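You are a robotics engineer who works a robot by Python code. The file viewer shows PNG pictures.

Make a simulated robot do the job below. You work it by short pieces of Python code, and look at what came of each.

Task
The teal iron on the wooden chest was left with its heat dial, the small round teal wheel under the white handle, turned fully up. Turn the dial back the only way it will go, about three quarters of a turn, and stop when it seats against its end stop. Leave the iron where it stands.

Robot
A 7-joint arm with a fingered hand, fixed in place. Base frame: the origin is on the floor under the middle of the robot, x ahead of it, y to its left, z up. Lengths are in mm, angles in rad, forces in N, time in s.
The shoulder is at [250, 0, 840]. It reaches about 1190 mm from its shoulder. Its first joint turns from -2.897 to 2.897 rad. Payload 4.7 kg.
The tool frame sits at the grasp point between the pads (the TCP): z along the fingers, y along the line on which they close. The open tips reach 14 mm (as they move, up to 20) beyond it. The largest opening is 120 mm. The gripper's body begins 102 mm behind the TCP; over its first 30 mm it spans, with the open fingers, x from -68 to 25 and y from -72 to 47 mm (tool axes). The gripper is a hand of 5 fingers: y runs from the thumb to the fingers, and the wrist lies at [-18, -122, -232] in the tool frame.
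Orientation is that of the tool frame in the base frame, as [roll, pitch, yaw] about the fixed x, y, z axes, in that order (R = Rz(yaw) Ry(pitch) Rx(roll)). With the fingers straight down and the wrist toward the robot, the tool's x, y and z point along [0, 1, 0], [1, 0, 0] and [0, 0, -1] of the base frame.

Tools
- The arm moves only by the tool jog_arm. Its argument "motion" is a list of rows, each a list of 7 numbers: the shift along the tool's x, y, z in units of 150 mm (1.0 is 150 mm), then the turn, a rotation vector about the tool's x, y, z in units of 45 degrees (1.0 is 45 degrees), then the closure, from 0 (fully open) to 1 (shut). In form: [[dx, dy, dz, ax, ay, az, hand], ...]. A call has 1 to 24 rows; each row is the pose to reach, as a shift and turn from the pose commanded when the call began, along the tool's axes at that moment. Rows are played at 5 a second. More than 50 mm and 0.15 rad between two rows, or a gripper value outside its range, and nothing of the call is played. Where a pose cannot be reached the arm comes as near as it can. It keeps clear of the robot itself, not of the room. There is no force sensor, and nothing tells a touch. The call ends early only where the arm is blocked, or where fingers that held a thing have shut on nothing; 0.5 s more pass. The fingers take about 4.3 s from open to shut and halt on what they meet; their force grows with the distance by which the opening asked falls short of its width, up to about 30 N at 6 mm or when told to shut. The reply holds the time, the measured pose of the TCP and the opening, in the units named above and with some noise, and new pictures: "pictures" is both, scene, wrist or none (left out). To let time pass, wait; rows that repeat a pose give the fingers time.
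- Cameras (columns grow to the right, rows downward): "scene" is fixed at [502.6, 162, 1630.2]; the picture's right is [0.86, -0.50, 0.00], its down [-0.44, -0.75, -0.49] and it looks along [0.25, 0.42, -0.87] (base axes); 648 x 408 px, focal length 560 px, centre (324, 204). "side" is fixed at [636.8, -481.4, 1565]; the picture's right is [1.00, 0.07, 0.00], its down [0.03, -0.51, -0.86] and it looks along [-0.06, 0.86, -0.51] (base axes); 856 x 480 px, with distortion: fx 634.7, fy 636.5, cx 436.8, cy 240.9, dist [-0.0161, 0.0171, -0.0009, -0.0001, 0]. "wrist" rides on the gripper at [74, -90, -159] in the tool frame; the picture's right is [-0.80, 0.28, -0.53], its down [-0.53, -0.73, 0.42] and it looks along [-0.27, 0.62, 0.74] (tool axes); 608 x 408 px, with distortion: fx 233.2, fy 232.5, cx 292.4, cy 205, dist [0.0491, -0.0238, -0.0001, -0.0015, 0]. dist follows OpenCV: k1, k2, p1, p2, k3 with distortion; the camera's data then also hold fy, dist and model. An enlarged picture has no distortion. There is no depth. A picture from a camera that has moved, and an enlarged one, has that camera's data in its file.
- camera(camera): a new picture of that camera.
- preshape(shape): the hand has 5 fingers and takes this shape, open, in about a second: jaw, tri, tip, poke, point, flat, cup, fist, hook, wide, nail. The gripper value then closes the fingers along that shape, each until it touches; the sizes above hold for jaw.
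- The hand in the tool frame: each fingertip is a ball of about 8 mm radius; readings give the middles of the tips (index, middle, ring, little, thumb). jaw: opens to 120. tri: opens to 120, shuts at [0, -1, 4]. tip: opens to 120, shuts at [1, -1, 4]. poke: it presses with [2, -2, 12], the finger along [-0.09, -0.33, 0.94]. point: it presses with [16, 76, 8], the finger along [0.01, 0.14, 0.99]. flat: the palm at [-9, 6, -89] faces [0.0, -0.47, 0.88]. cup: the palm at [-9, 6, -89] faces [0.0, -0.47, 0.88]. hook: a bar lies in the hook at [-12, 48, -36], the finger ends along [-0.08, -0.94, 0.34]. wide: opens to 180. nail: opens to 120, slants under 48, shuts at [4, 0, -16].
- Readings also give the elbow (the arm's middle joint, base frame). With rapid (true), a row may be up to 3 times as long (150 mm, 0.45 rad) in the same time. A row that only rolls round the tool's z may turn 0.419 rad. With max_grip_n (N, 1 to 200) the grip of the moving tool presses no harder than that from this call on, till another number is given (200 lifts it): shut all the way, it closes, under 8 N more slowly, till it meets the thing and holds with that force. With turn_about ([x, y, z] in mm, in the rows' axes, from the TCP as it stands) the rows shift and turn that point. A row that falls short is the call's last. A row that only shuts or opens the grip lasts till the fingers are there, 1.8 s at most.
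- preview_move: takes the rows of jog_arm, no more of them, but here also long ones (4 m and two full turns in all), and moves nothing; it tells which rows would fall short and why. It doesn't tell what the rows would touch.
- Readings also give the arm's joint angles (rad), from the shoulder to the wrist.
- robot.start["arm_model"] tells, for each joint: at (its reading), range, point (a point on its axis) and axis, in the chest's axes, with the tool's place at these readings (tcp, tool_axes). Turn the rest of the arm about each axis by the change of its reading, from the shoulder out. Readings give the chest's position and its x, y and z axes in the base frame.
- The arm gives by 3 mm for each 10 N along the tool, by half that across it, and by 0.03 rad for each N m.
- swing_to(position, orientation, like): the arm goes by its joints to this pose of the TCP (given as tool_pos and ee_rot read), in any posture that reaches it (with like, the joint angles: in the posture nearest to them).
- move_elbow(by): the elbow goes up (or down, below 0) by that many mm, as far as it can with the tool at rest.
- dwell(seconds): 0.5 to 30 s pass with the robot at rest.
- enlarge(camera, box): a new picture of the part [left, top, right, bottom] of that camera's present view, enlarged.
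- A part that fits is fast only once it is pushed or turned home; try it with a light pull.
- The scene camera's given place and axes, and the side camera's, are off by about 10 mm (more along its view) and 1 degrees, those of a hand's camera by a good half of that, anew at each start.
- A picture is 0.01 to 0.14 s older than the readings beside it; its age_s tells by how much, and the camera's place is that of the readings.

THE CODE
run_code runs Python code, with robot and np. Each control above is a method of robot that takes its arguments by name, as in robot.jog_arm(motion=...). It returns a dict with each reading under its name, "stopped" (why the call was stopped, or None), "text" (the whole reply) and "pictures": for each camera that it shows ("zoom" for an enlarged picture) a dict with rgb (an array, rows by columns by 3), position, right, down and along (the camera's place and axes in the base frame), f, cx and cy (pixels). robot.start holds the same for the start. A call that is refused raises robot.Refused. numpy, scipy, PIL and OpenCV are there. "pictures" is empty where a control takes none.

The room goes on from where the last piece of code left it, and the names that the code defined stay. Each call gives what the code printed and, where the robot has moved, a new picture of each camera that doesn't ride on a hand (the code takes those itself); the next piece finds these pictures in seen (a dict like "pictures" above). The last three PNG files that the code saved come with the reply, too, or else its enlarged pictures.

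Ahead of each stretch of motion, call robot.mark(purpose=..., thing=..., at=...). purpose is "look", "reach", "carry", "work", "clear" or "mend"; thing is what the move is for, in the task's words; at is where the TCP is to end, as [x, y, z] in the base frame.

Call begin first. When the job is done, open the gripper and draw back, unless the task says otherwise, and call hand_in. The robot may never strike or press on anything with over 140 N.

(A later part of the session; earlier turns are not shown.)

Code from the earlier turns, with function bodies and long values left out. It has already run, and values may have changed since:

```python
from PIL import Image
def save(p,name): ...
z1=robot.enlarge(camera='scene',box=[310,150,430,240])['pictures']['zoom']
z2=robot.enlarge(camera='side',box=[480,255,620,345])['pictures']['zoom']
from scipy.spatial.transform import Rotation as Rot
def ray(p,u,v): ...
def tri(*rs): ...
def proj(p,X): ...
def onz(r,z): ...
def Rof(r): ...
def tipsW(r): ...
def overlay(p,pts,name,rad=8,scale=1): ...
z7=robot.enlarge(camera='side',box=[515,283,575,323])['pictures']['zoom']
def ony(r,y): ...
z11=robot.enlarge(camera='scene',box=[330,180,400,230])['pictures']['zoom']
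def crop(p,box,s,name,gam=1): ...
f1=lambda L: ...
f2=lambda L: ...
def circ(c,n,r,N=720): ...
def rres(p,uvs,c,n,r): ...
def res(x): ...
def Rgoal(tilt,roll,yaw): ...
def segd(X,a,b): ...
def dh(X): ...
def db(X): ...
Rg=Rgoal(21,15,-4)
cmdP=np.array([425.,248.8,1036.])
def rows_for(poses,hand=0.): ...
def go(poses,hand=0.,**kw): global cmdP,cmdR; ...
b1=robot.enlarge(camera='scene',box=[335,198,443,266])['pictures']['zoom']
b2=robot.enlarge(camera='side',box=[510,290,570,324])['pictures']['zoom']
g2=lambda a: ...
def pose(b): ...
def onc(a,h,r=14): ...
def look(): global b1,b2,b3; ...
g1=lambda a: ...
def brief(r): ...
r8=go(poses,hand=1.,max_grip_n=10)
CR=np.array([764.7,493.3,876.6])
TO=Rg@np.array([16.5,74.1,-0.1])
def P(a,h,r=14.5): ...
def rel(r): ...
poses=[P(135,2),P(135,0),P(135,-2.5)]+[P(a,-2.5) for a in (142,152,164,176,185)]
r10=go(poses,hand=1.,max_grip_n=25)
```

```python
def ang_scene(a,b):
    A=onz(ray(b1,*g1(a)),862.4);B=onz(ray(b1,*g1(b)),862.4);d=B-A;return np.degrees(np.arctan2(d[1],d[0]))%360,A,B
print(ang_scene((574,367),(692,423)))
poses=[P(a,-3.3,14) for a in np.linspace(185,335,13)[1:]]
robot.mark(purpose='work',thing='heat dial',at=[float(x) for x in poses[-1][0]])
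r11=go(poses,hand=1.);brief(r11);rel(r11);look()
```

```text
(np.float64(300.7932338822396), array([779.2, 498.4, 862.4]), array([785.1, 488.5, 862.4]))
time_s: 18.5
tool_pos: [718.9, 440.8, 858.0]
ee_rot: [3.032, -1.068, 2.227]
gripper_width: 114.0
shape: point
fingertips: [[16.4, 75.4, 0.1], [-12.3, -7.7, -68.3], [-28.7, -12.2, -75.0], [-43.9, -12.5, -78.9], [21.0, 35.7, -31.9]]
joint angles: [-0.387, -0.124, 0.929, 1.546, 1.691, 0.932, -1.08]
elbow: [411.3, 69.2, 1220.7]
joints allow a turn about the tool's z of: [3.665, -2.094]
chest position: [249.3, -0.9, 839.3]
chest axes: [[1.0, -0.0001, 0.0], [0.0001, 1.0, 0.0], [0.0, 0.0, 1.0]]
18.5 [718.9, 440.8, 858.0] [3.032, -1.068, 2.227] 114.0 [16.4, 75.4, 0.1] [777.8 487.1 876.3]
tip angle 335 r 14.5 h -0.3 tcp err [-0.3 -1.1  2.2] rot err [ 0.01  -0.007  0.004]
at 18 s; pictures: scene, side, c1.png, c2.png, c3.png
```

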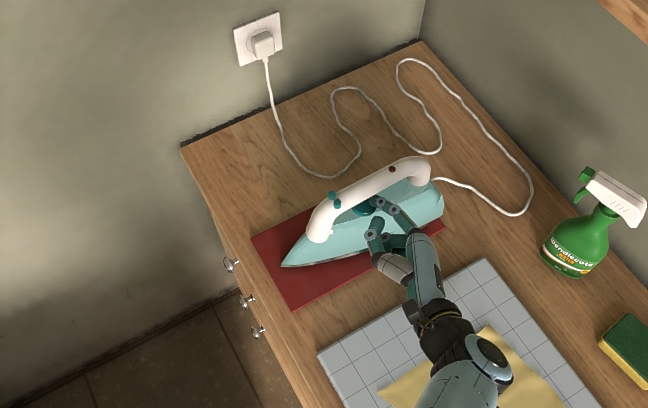

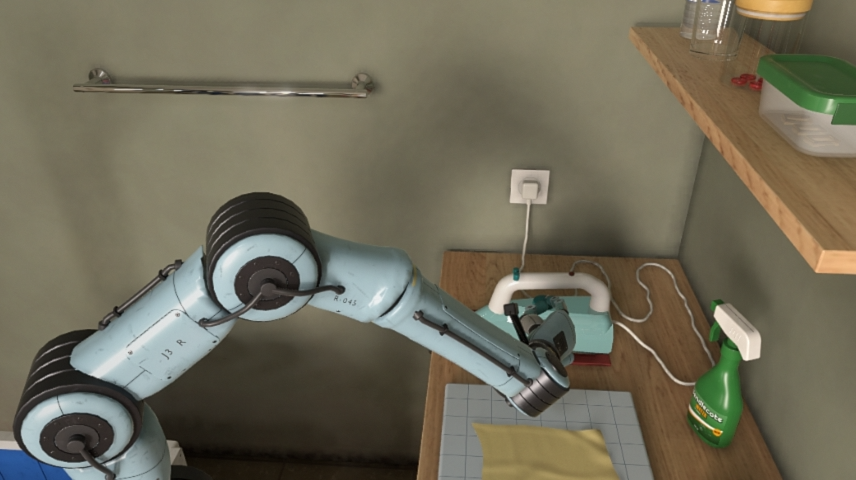

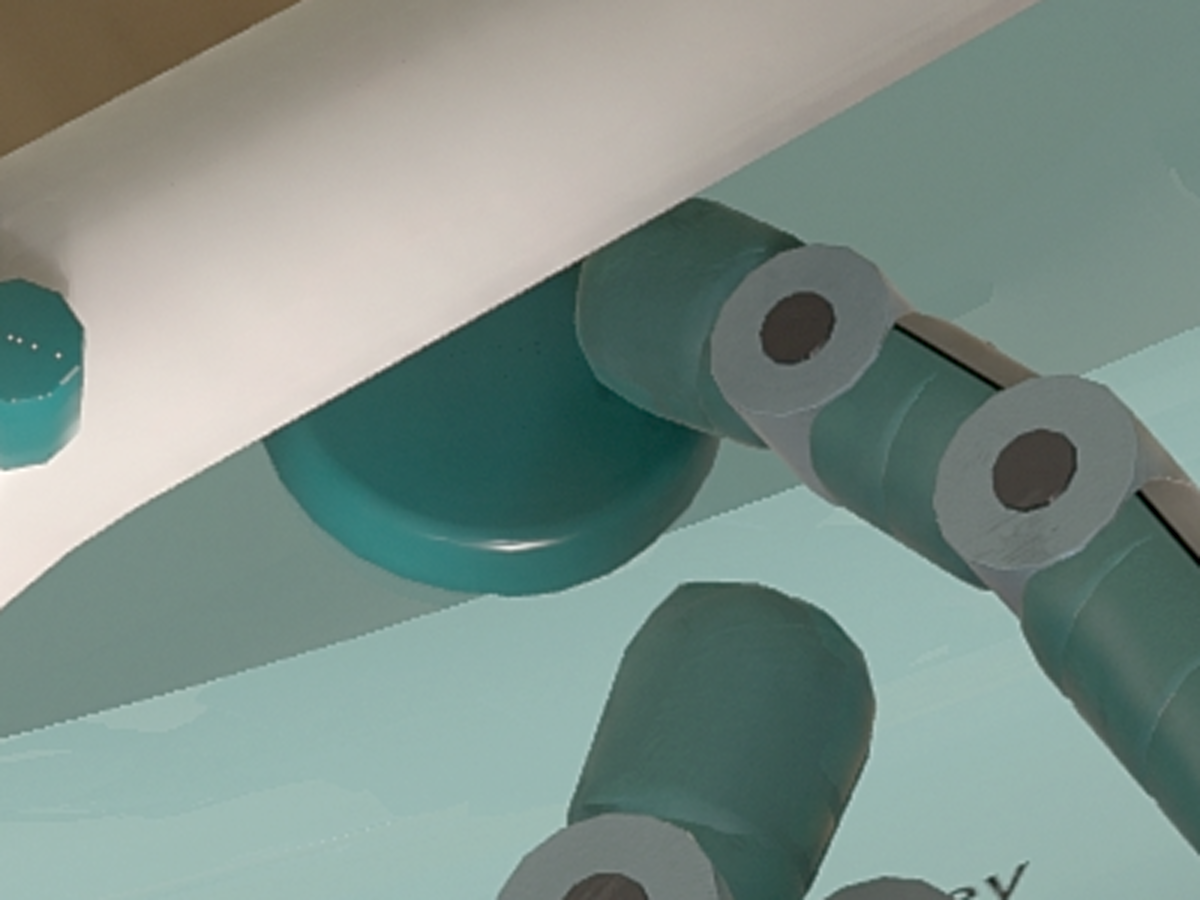

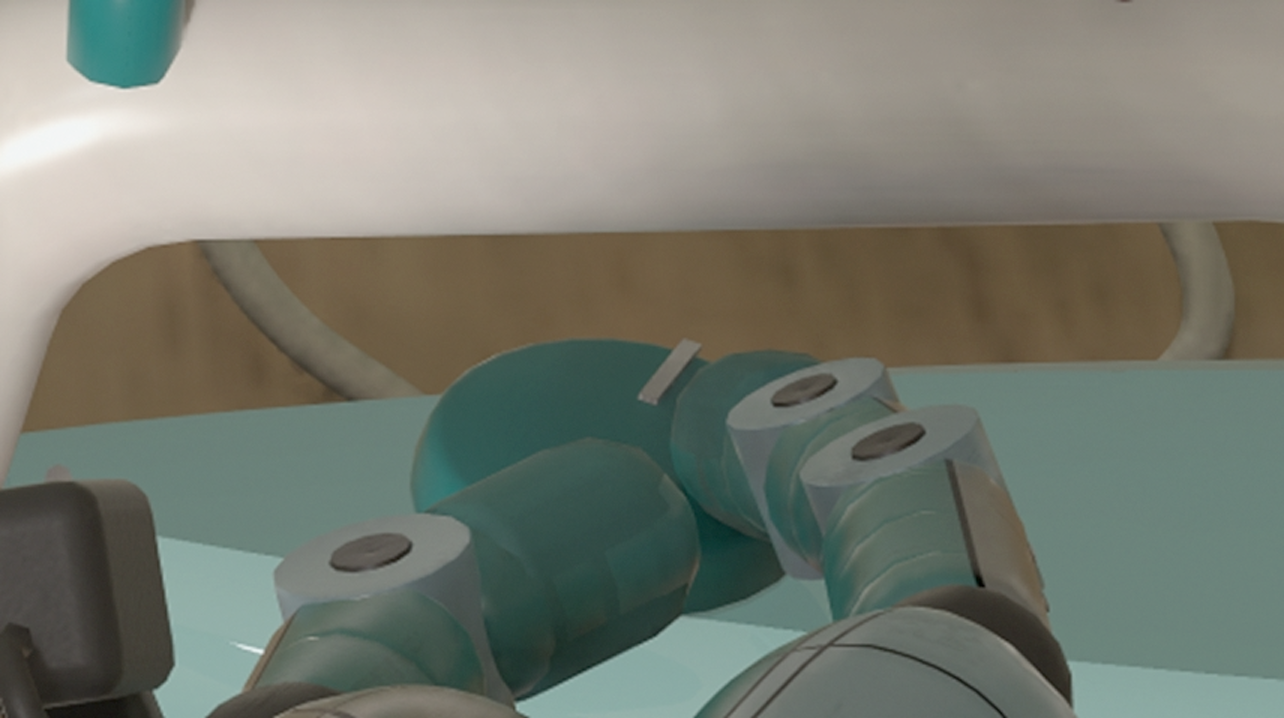

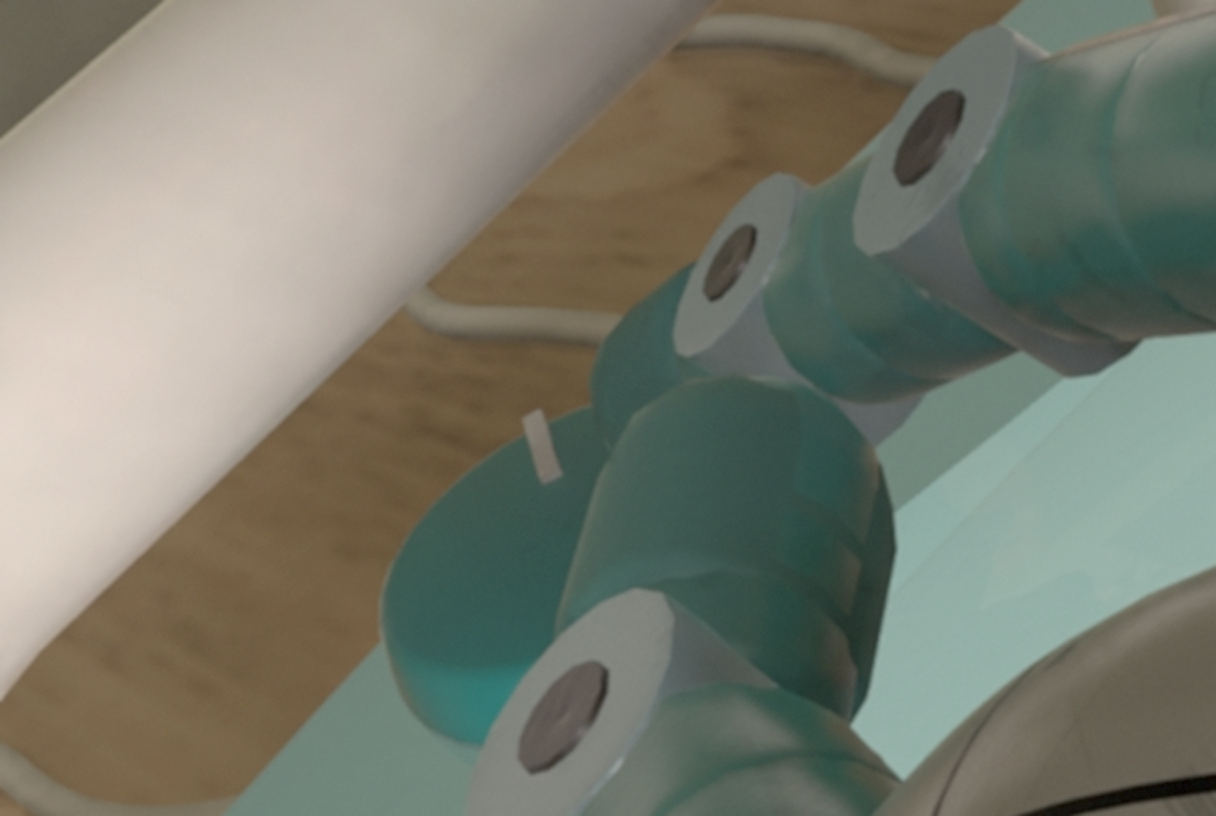

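```python
def ang_side(a,b):
    A=onz(ray(b2,*g2(a)),862.4);B=onz(ray(b2,*g2(b)),862.4);d=B-A;return np.degrees(np.arctan2(d[1],d[0]))%360,A,B
print(ang_side((647,398),(692,341)))
poses=[P(a,-3.3,13.5) for a in np.linspace(335,470,12)[1:]]
robot.mark(purpose='work',thing='heat dial',at=[float(x) for x in poses[-1][0]])
r12=go(poses,hand=1.);brief(r12);rel(r12);look()
```

```text
(np.float64(62.374037132657534), array([777. , 510.1, 862.4]), array([782.6, 520.8, 862.4]))
time_s: 21.2
tool_pos: [699.9, 460.6, 856.4]
ee_rot: [3.039, -1.063, 2.217]
gripper_width: 0.1
shape: point
fingertips: [[17.4, 75.5, -0.5], [-12.3, -7.7, -68.3], [-28.7, -12.2, -75.0], [-43.9, -12.5, -78.9], [21.0, 35.7, -31.9]]
joint angles: [-0.436, -0.152, 0.942, 1.566, 1.733, 0.894, -1.091]
elbow: [399.9, 68.4, 1222.4]
joints allow a turn about the tool's z of: [3.665, -2.443]
chest position: [249.3, -0.9, 839.3]
chest axes: [[1.0, 0.0001, 0.0], [-0.0001, 1.0, 0.0], [0.0, 0.0, 1.0]]
21.2 [699.9, 460.6, 856.4] [3.039, -1.063, 2.217] 0.1 [17.4, 75.5, -0.5] [759.1 506.8 875.6]
tip angle 113 r 14.6 h -1.0 tcp err [-2.   0.1  0.6] rot err [ 0.004 -0.008 -0.   ]
at 21 s; pictures: scene, side, c1.png, c2.png, c3.png
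```

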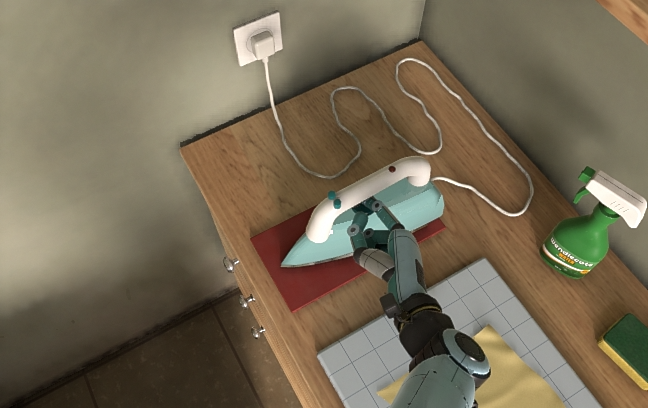

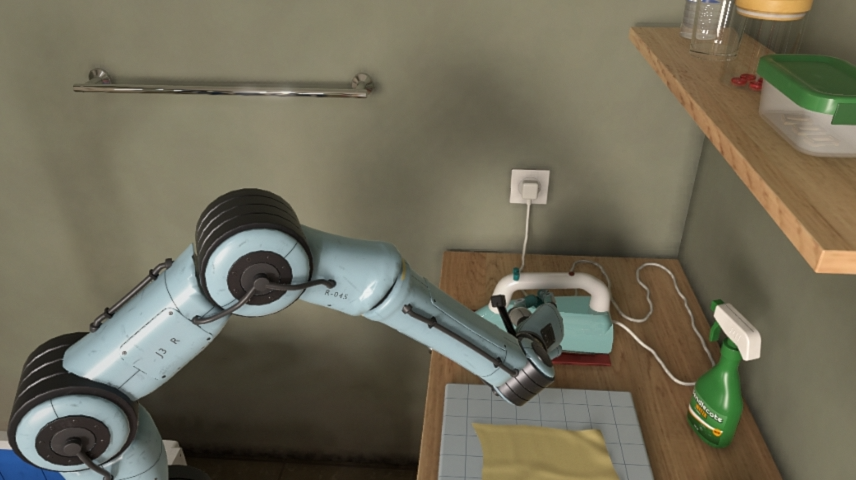

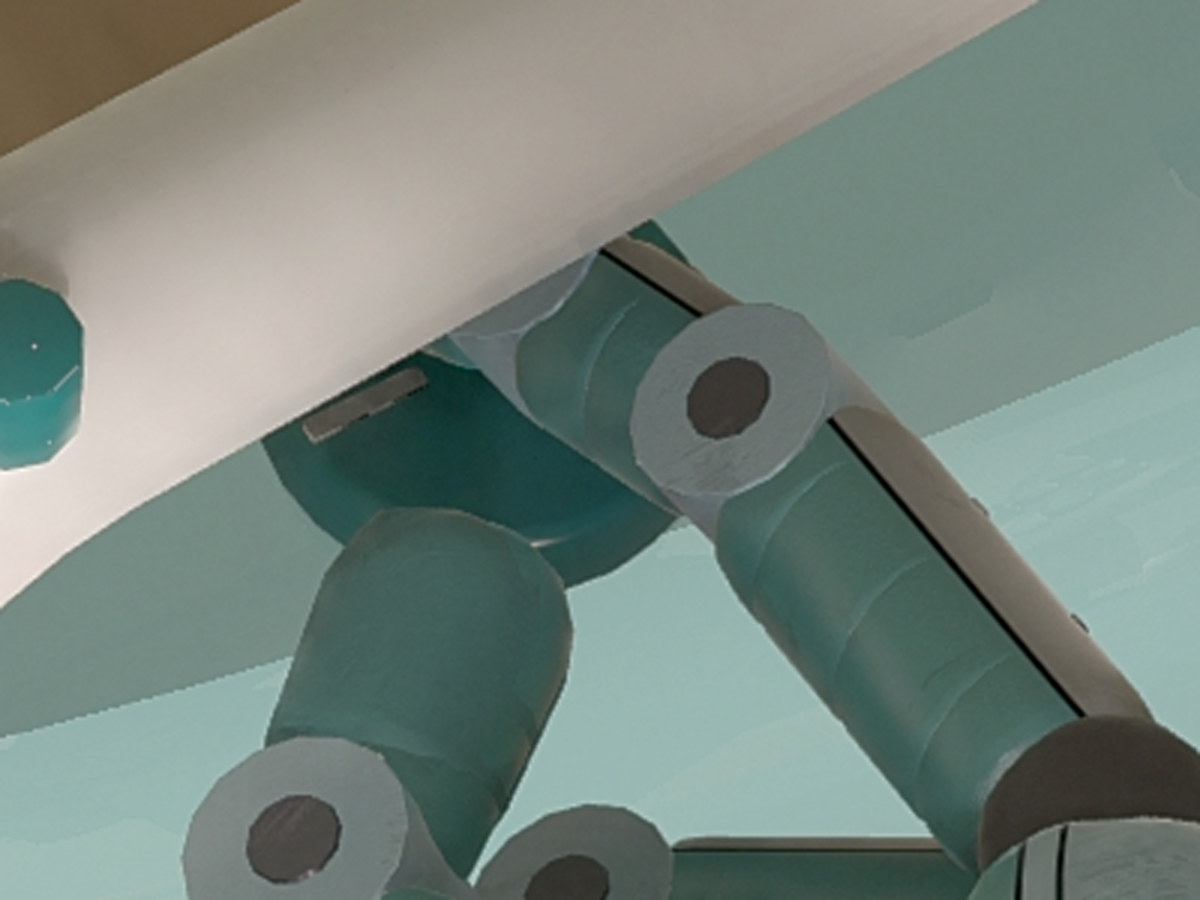

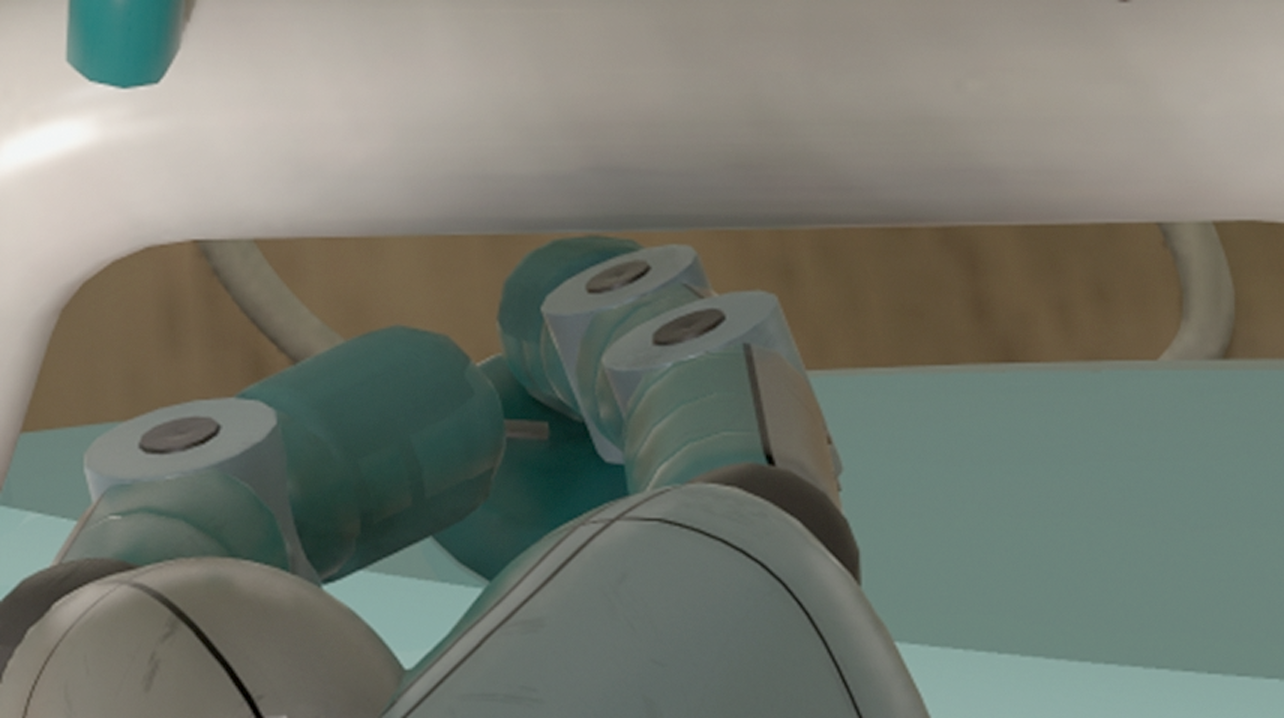

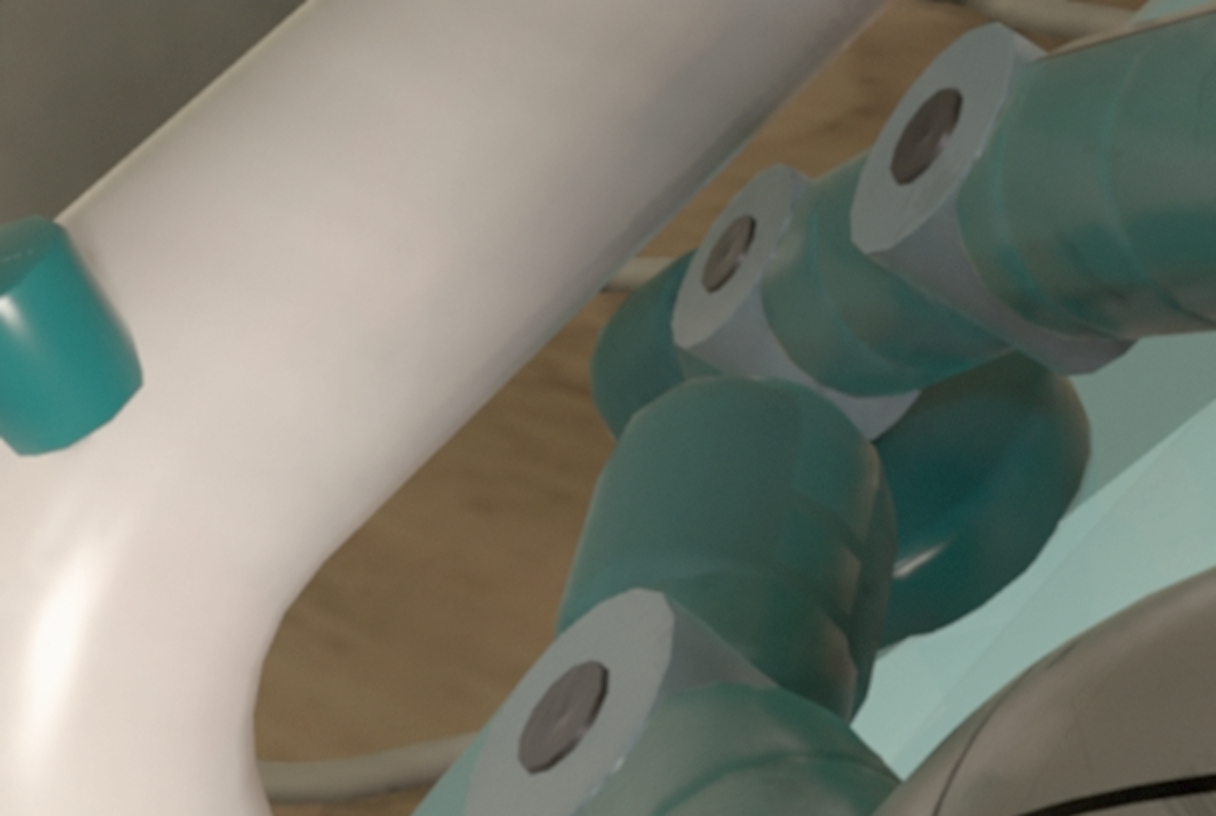

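```python
print(ang_scene((303,420),(417,367)))
poses=[P(a,-3.2,13.5) for a in (478,487,495)]
robot.mark(purpose='work',thing='heat dial',at=[float(x) for x in poses[-1][0]])
r13=go(poses,hand=1.);brief(r13);rel(r13);look()
```

```text
(np.float64(357.48863673283694), array([756. , 505.8, 862.4]), array([767.4, 505.3, 862.4]))
time_s: 22.3
tool_pos: [697.6, 456.8, 857.5]
ee_rot: [3.039, -1.063, 2.215]
gripper_width: 0.1
shape: point
fingertips: [[16.7, 74.7, -0.3], [-12.3, -7.7, -68.3], [-28.7, -12.2, -75.0], [-43.9, -12.5, -78.9], [21.0, 35.7, -31.9]]
joint angles: [-0.435, -0.162, 0.944, 1.576, 1.733, 0.894, -1.093]
elbow: [395.5, 69.0, 1223.0]
joints allow a turn about the tool's z of: [3.665, -2.269]
chest position: [249.4, -0.9, 839.3]
chest axes: [[1.0, 0.0, -0.0001], [0.0, 1.0, 0.0], [0.0001, 0.0, 1.0]]
22.3 [697.6, 456.8, 857.5] [3.039, -1.063, 2.215] 0.1 [16.7, 74.7, -0.3] [756.3 502.3 876. ]
tip angle 133 r 12.4 h -0.6 tcp err [ 0.6 -0.5  1.6] rot err [ 0.004 -0.008 -0.002]
at 22 s; pictures: scene, side, c1.png, c2.png, c3.png
```

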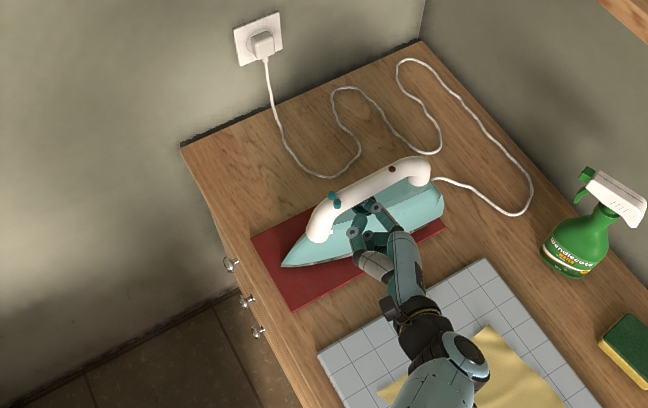

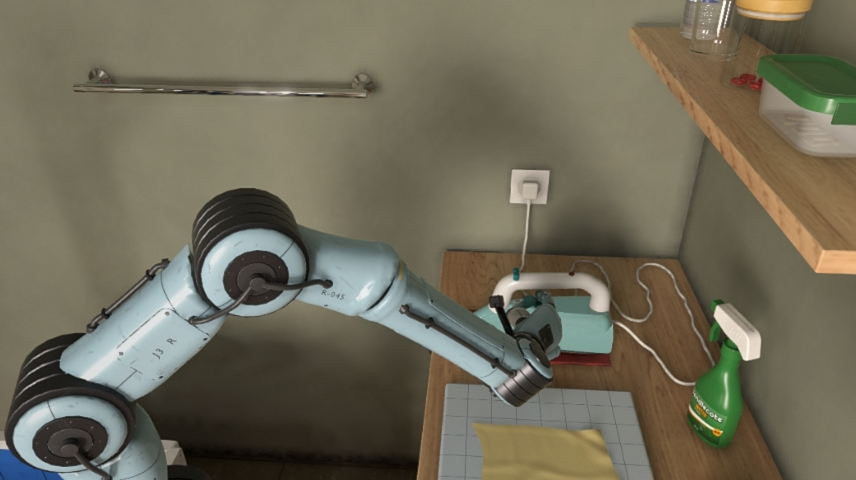

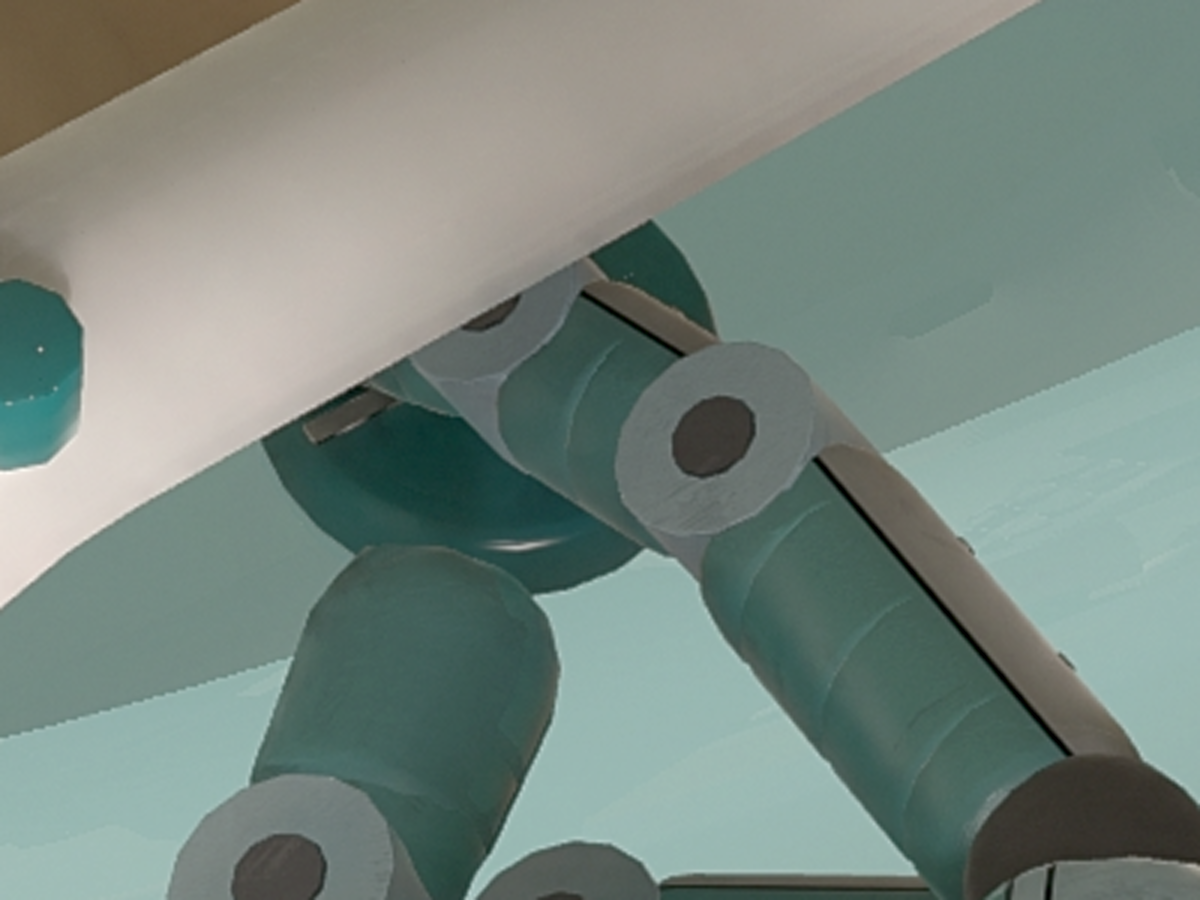

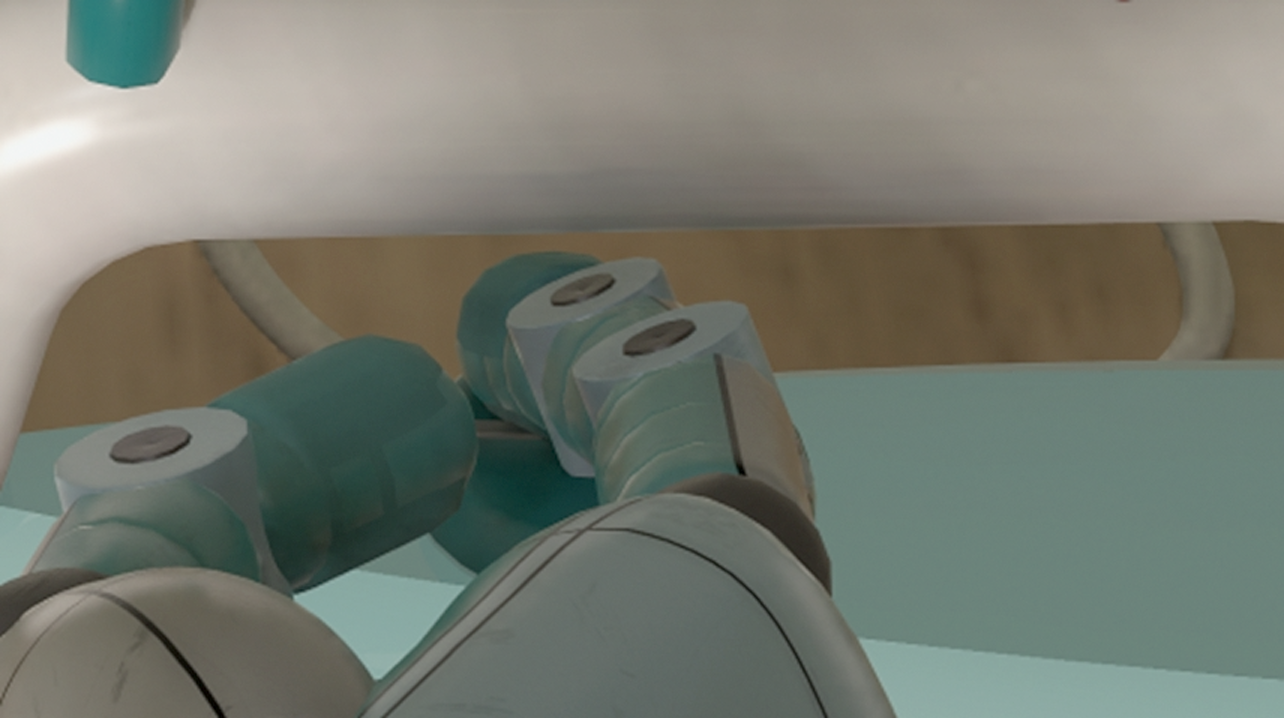

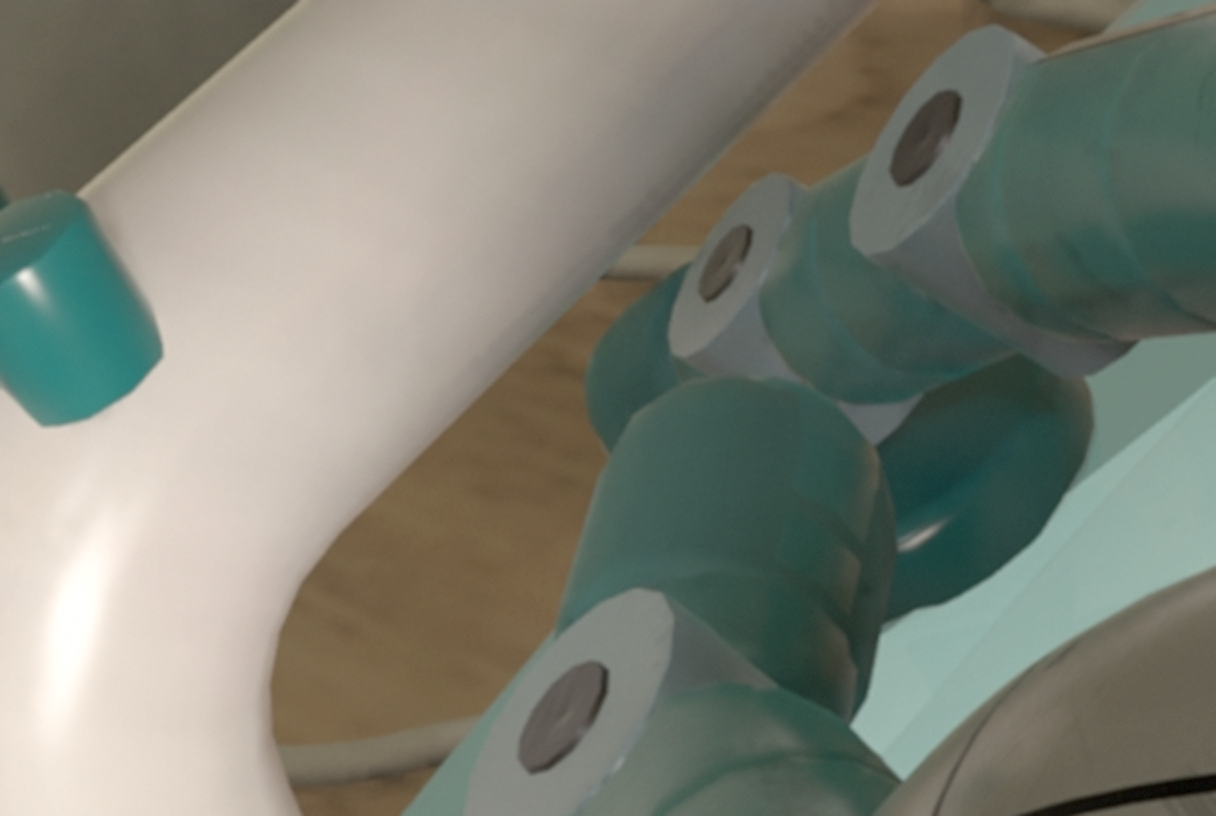

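```python
def pz(p,uv,z=862.4):
    o,d=ray(p,*uv);return o+d*(z-o[2])/d[2]
i0=pz(z11,f2([(631,356)])[0]);o0=pz(z11,f2([(758,541)])[0])
i1=pz(b1,g1((422,375)));o1=pz(b1,g1((309,429)))
print(i0,o0,i1,o1)
a=lambda d:np.degrees(np.arctan2(d[1],d[0]))%360
print(a(o0-i0),a(o1-i1),(a(o1-i1)-a(o0-i0))%360)
# side camera
i0s=pz(z7,f1([(666,445)])[0]);o0s=pz(z7,f1([(688,626)])[0]);print(i0s,o0s,a(o0s-i0s))
print(pz(b2,g2((548,426))),pz(b2,g2((478,424))))
```

```text
[774.89679311 496.99771145 862.4       ] [774.72950687 485.40447646 862.4       ] [767.36524823 504.41627378 862.4       ] [756.02525474 504.79557514 862.4       ]
269.17329975484273 178.08427860019947 268.91097884535674
[773.56765864 496.5778469  862.4       ] [773.47747908 484.67139363 862.4       ] 269.5660496437016
[766.22394129 504.34841694 862.4       ] [758.92530924 504.22294113 862.4       ]
at 22 s; pictures: none, as the robot has not moved
```

```python
t0=P(495,0)[0]
ds=[(0,0,0),(0,-0.5,3),(0,-8,4.5),(0,-22,8),(-1,-42,16),(-5,-68,30),(-14,-96,50),(-27,-120,72),(-39,-137,90),(-45,-145,100)]
poses=[(t0+np.array(d,float),Rg) for d in ds]
rows=rows_for(poses,1.)
for r_ in rows[5:]: r_[6]=0.
robot.mark(purpose='clear',thing='heat dial',at=[float(x) for x in poses[-1][0]])
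r14=robot.jog_arm(motion=rows);print(r14['stopped']);brief(r14);cmdP=poses[-1][0]
if r14['stopped'] is None:
    r15=robot.preshape(shape='jaw');print(r15['text'])
e1=robot.enlarge(camera='scene',box=[310,150,430,240])['pictures']['zoom']
e2=robot.enlarge(camera='side',box=[480,255,620,345])['pictures']['zoom']
e3=robot.enlarge(camera='side',box=[515,283,575,323])['pictures']['zoom']
Image.fromarray(np.hstack([z1['rgb'],e1['rgb']]).astype(np.uint8)).save('e1.png')
Image.fromarray(np.vstack([z2['rgb'],e2['rgb']]).astype(np.uint8)).save('e2.png')
crop(e3,(250,120,570,350),4,'e3.png',.6)
```

```text
None
24.9 [653.7, 312.8, 958.3] [3.054, -1.063, 2.204] 0.1 [15.9, 74.4, 0.0] [712.2 358.3 975.4]
time_s: 25.8
tool_pos: [653.7, 313.0, 958.4]
ee_rot: [3.055, -1.066, 2.206]
gripper_width: 109.5
shape: jaw
fingertips: [[6.9, 68.3, 3.5], [-12.5, 58.9, 4.5], [-33.1, 58.7, 2.3], [-51.9, 57.4, -17.8], [0.1, -64.8, 4.5]]
joint angles: [-0.162, -0.408, 0.82, 1.792, 1.443, 1.098, -0.895]
elbow: [292.2, 6.6, 1267.9]
chest position: [249.4, -0.9, 839.3]
chest axes: [[1.0, 0.0, -0.0001], [0.0, 1.0, 0.0], [0.0001, 0.0, 1.0]]
at 28 s; pictures: scene, side, e1.png, e2.png, e3.png
```

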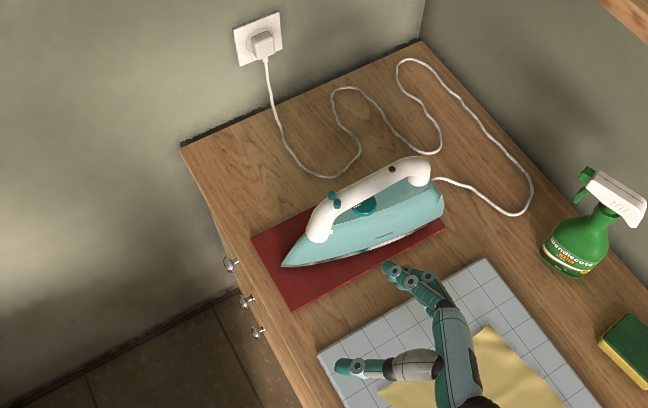

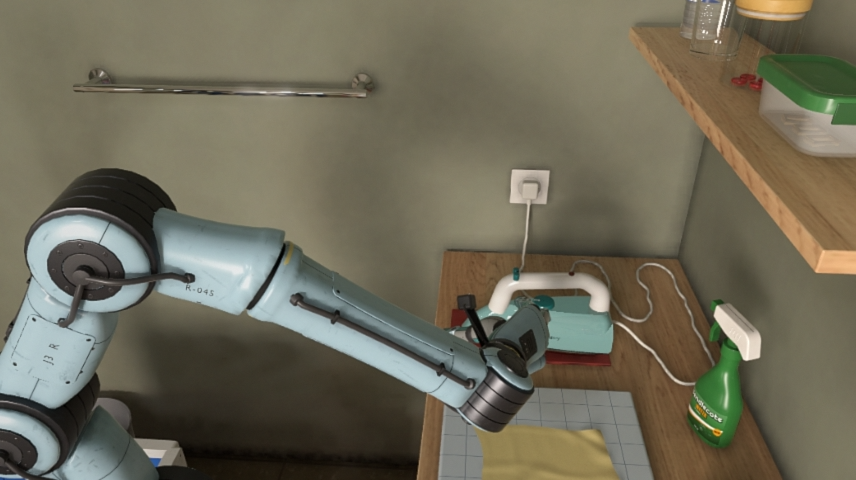

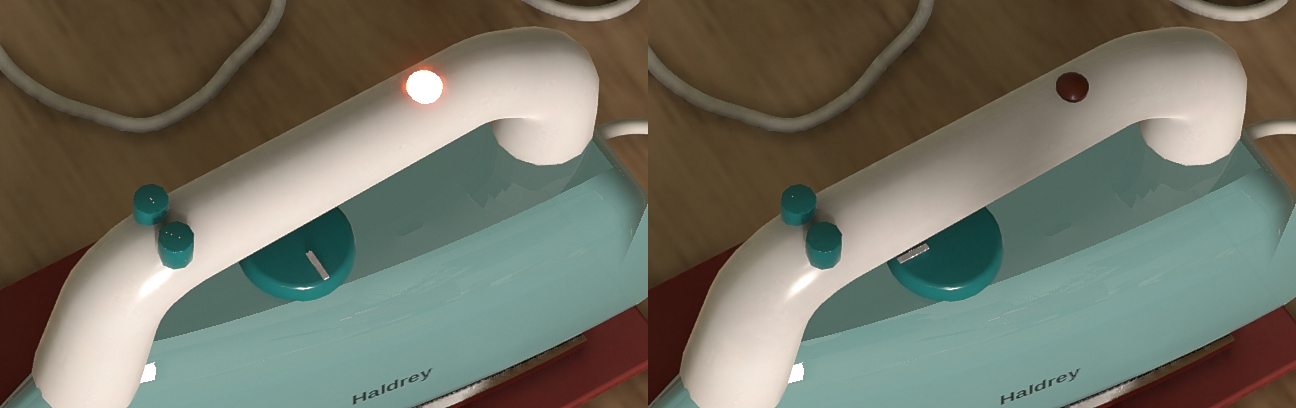

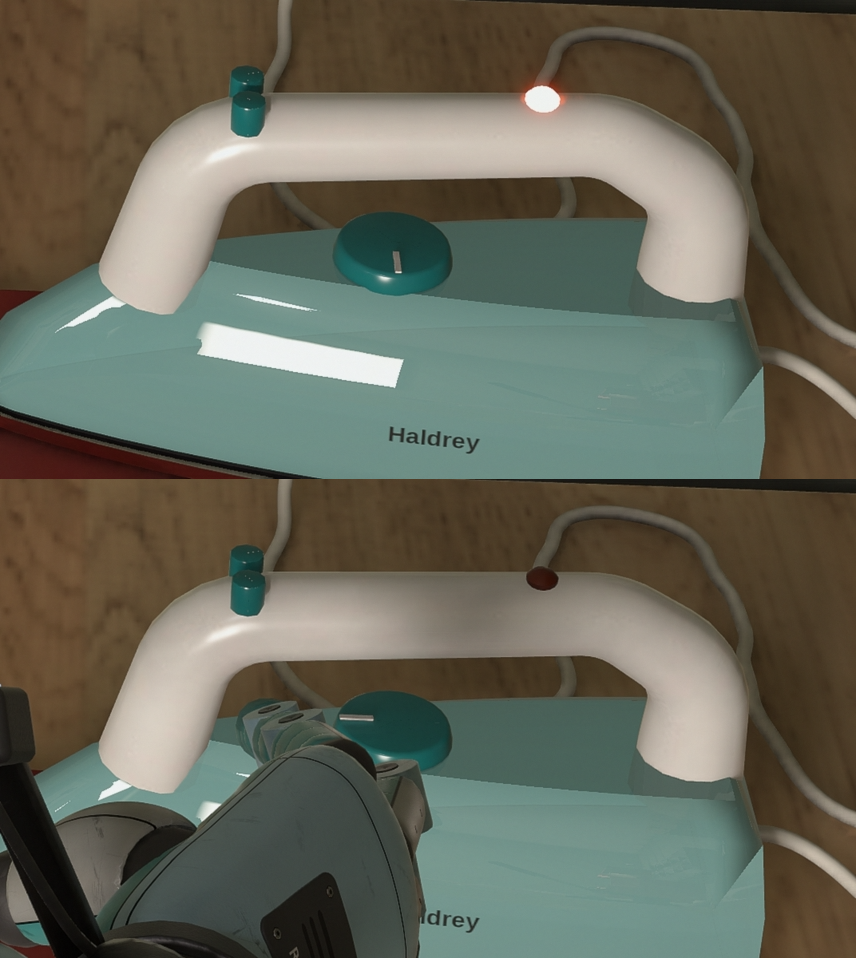

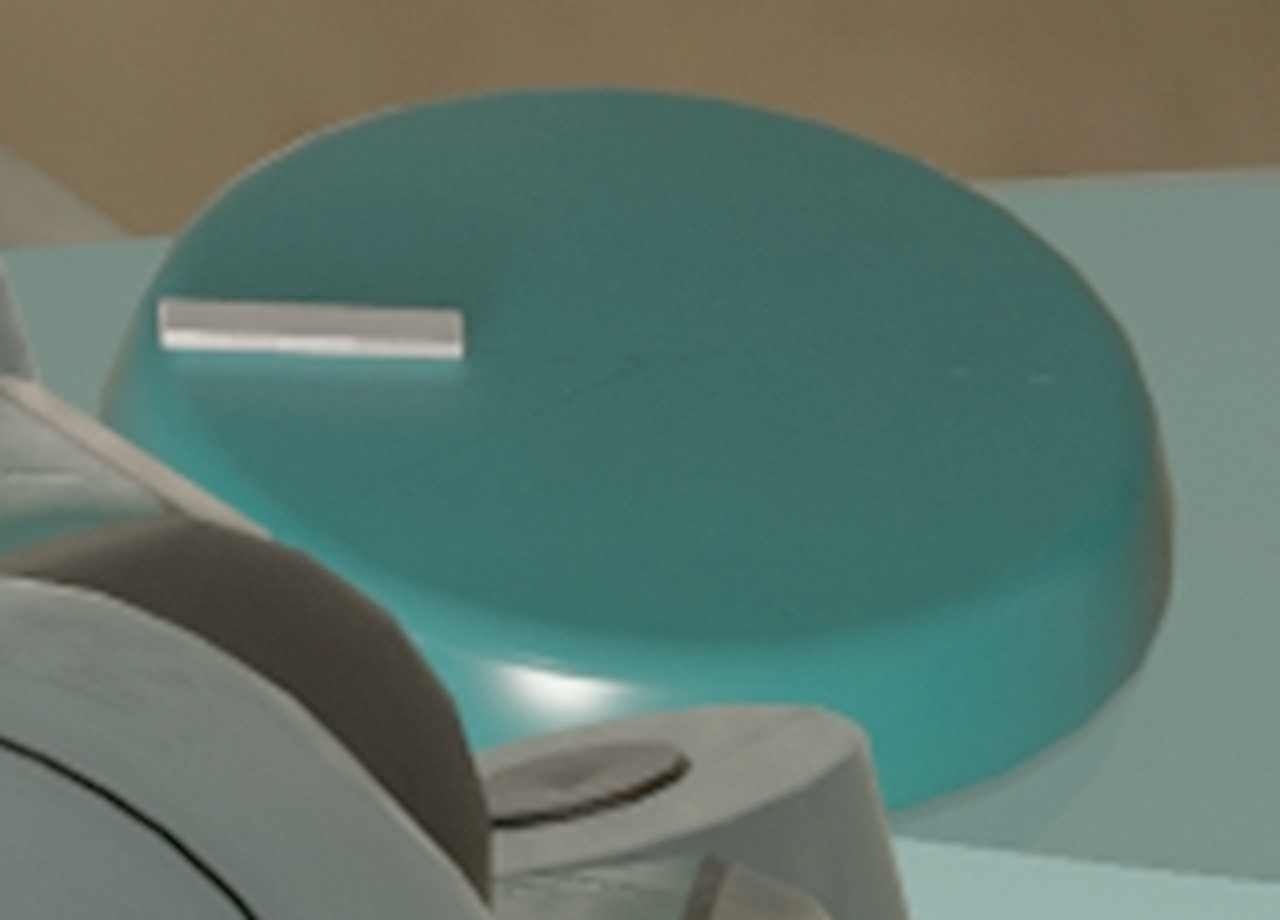

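Request:
hand_in()

```text
Handed in.
```

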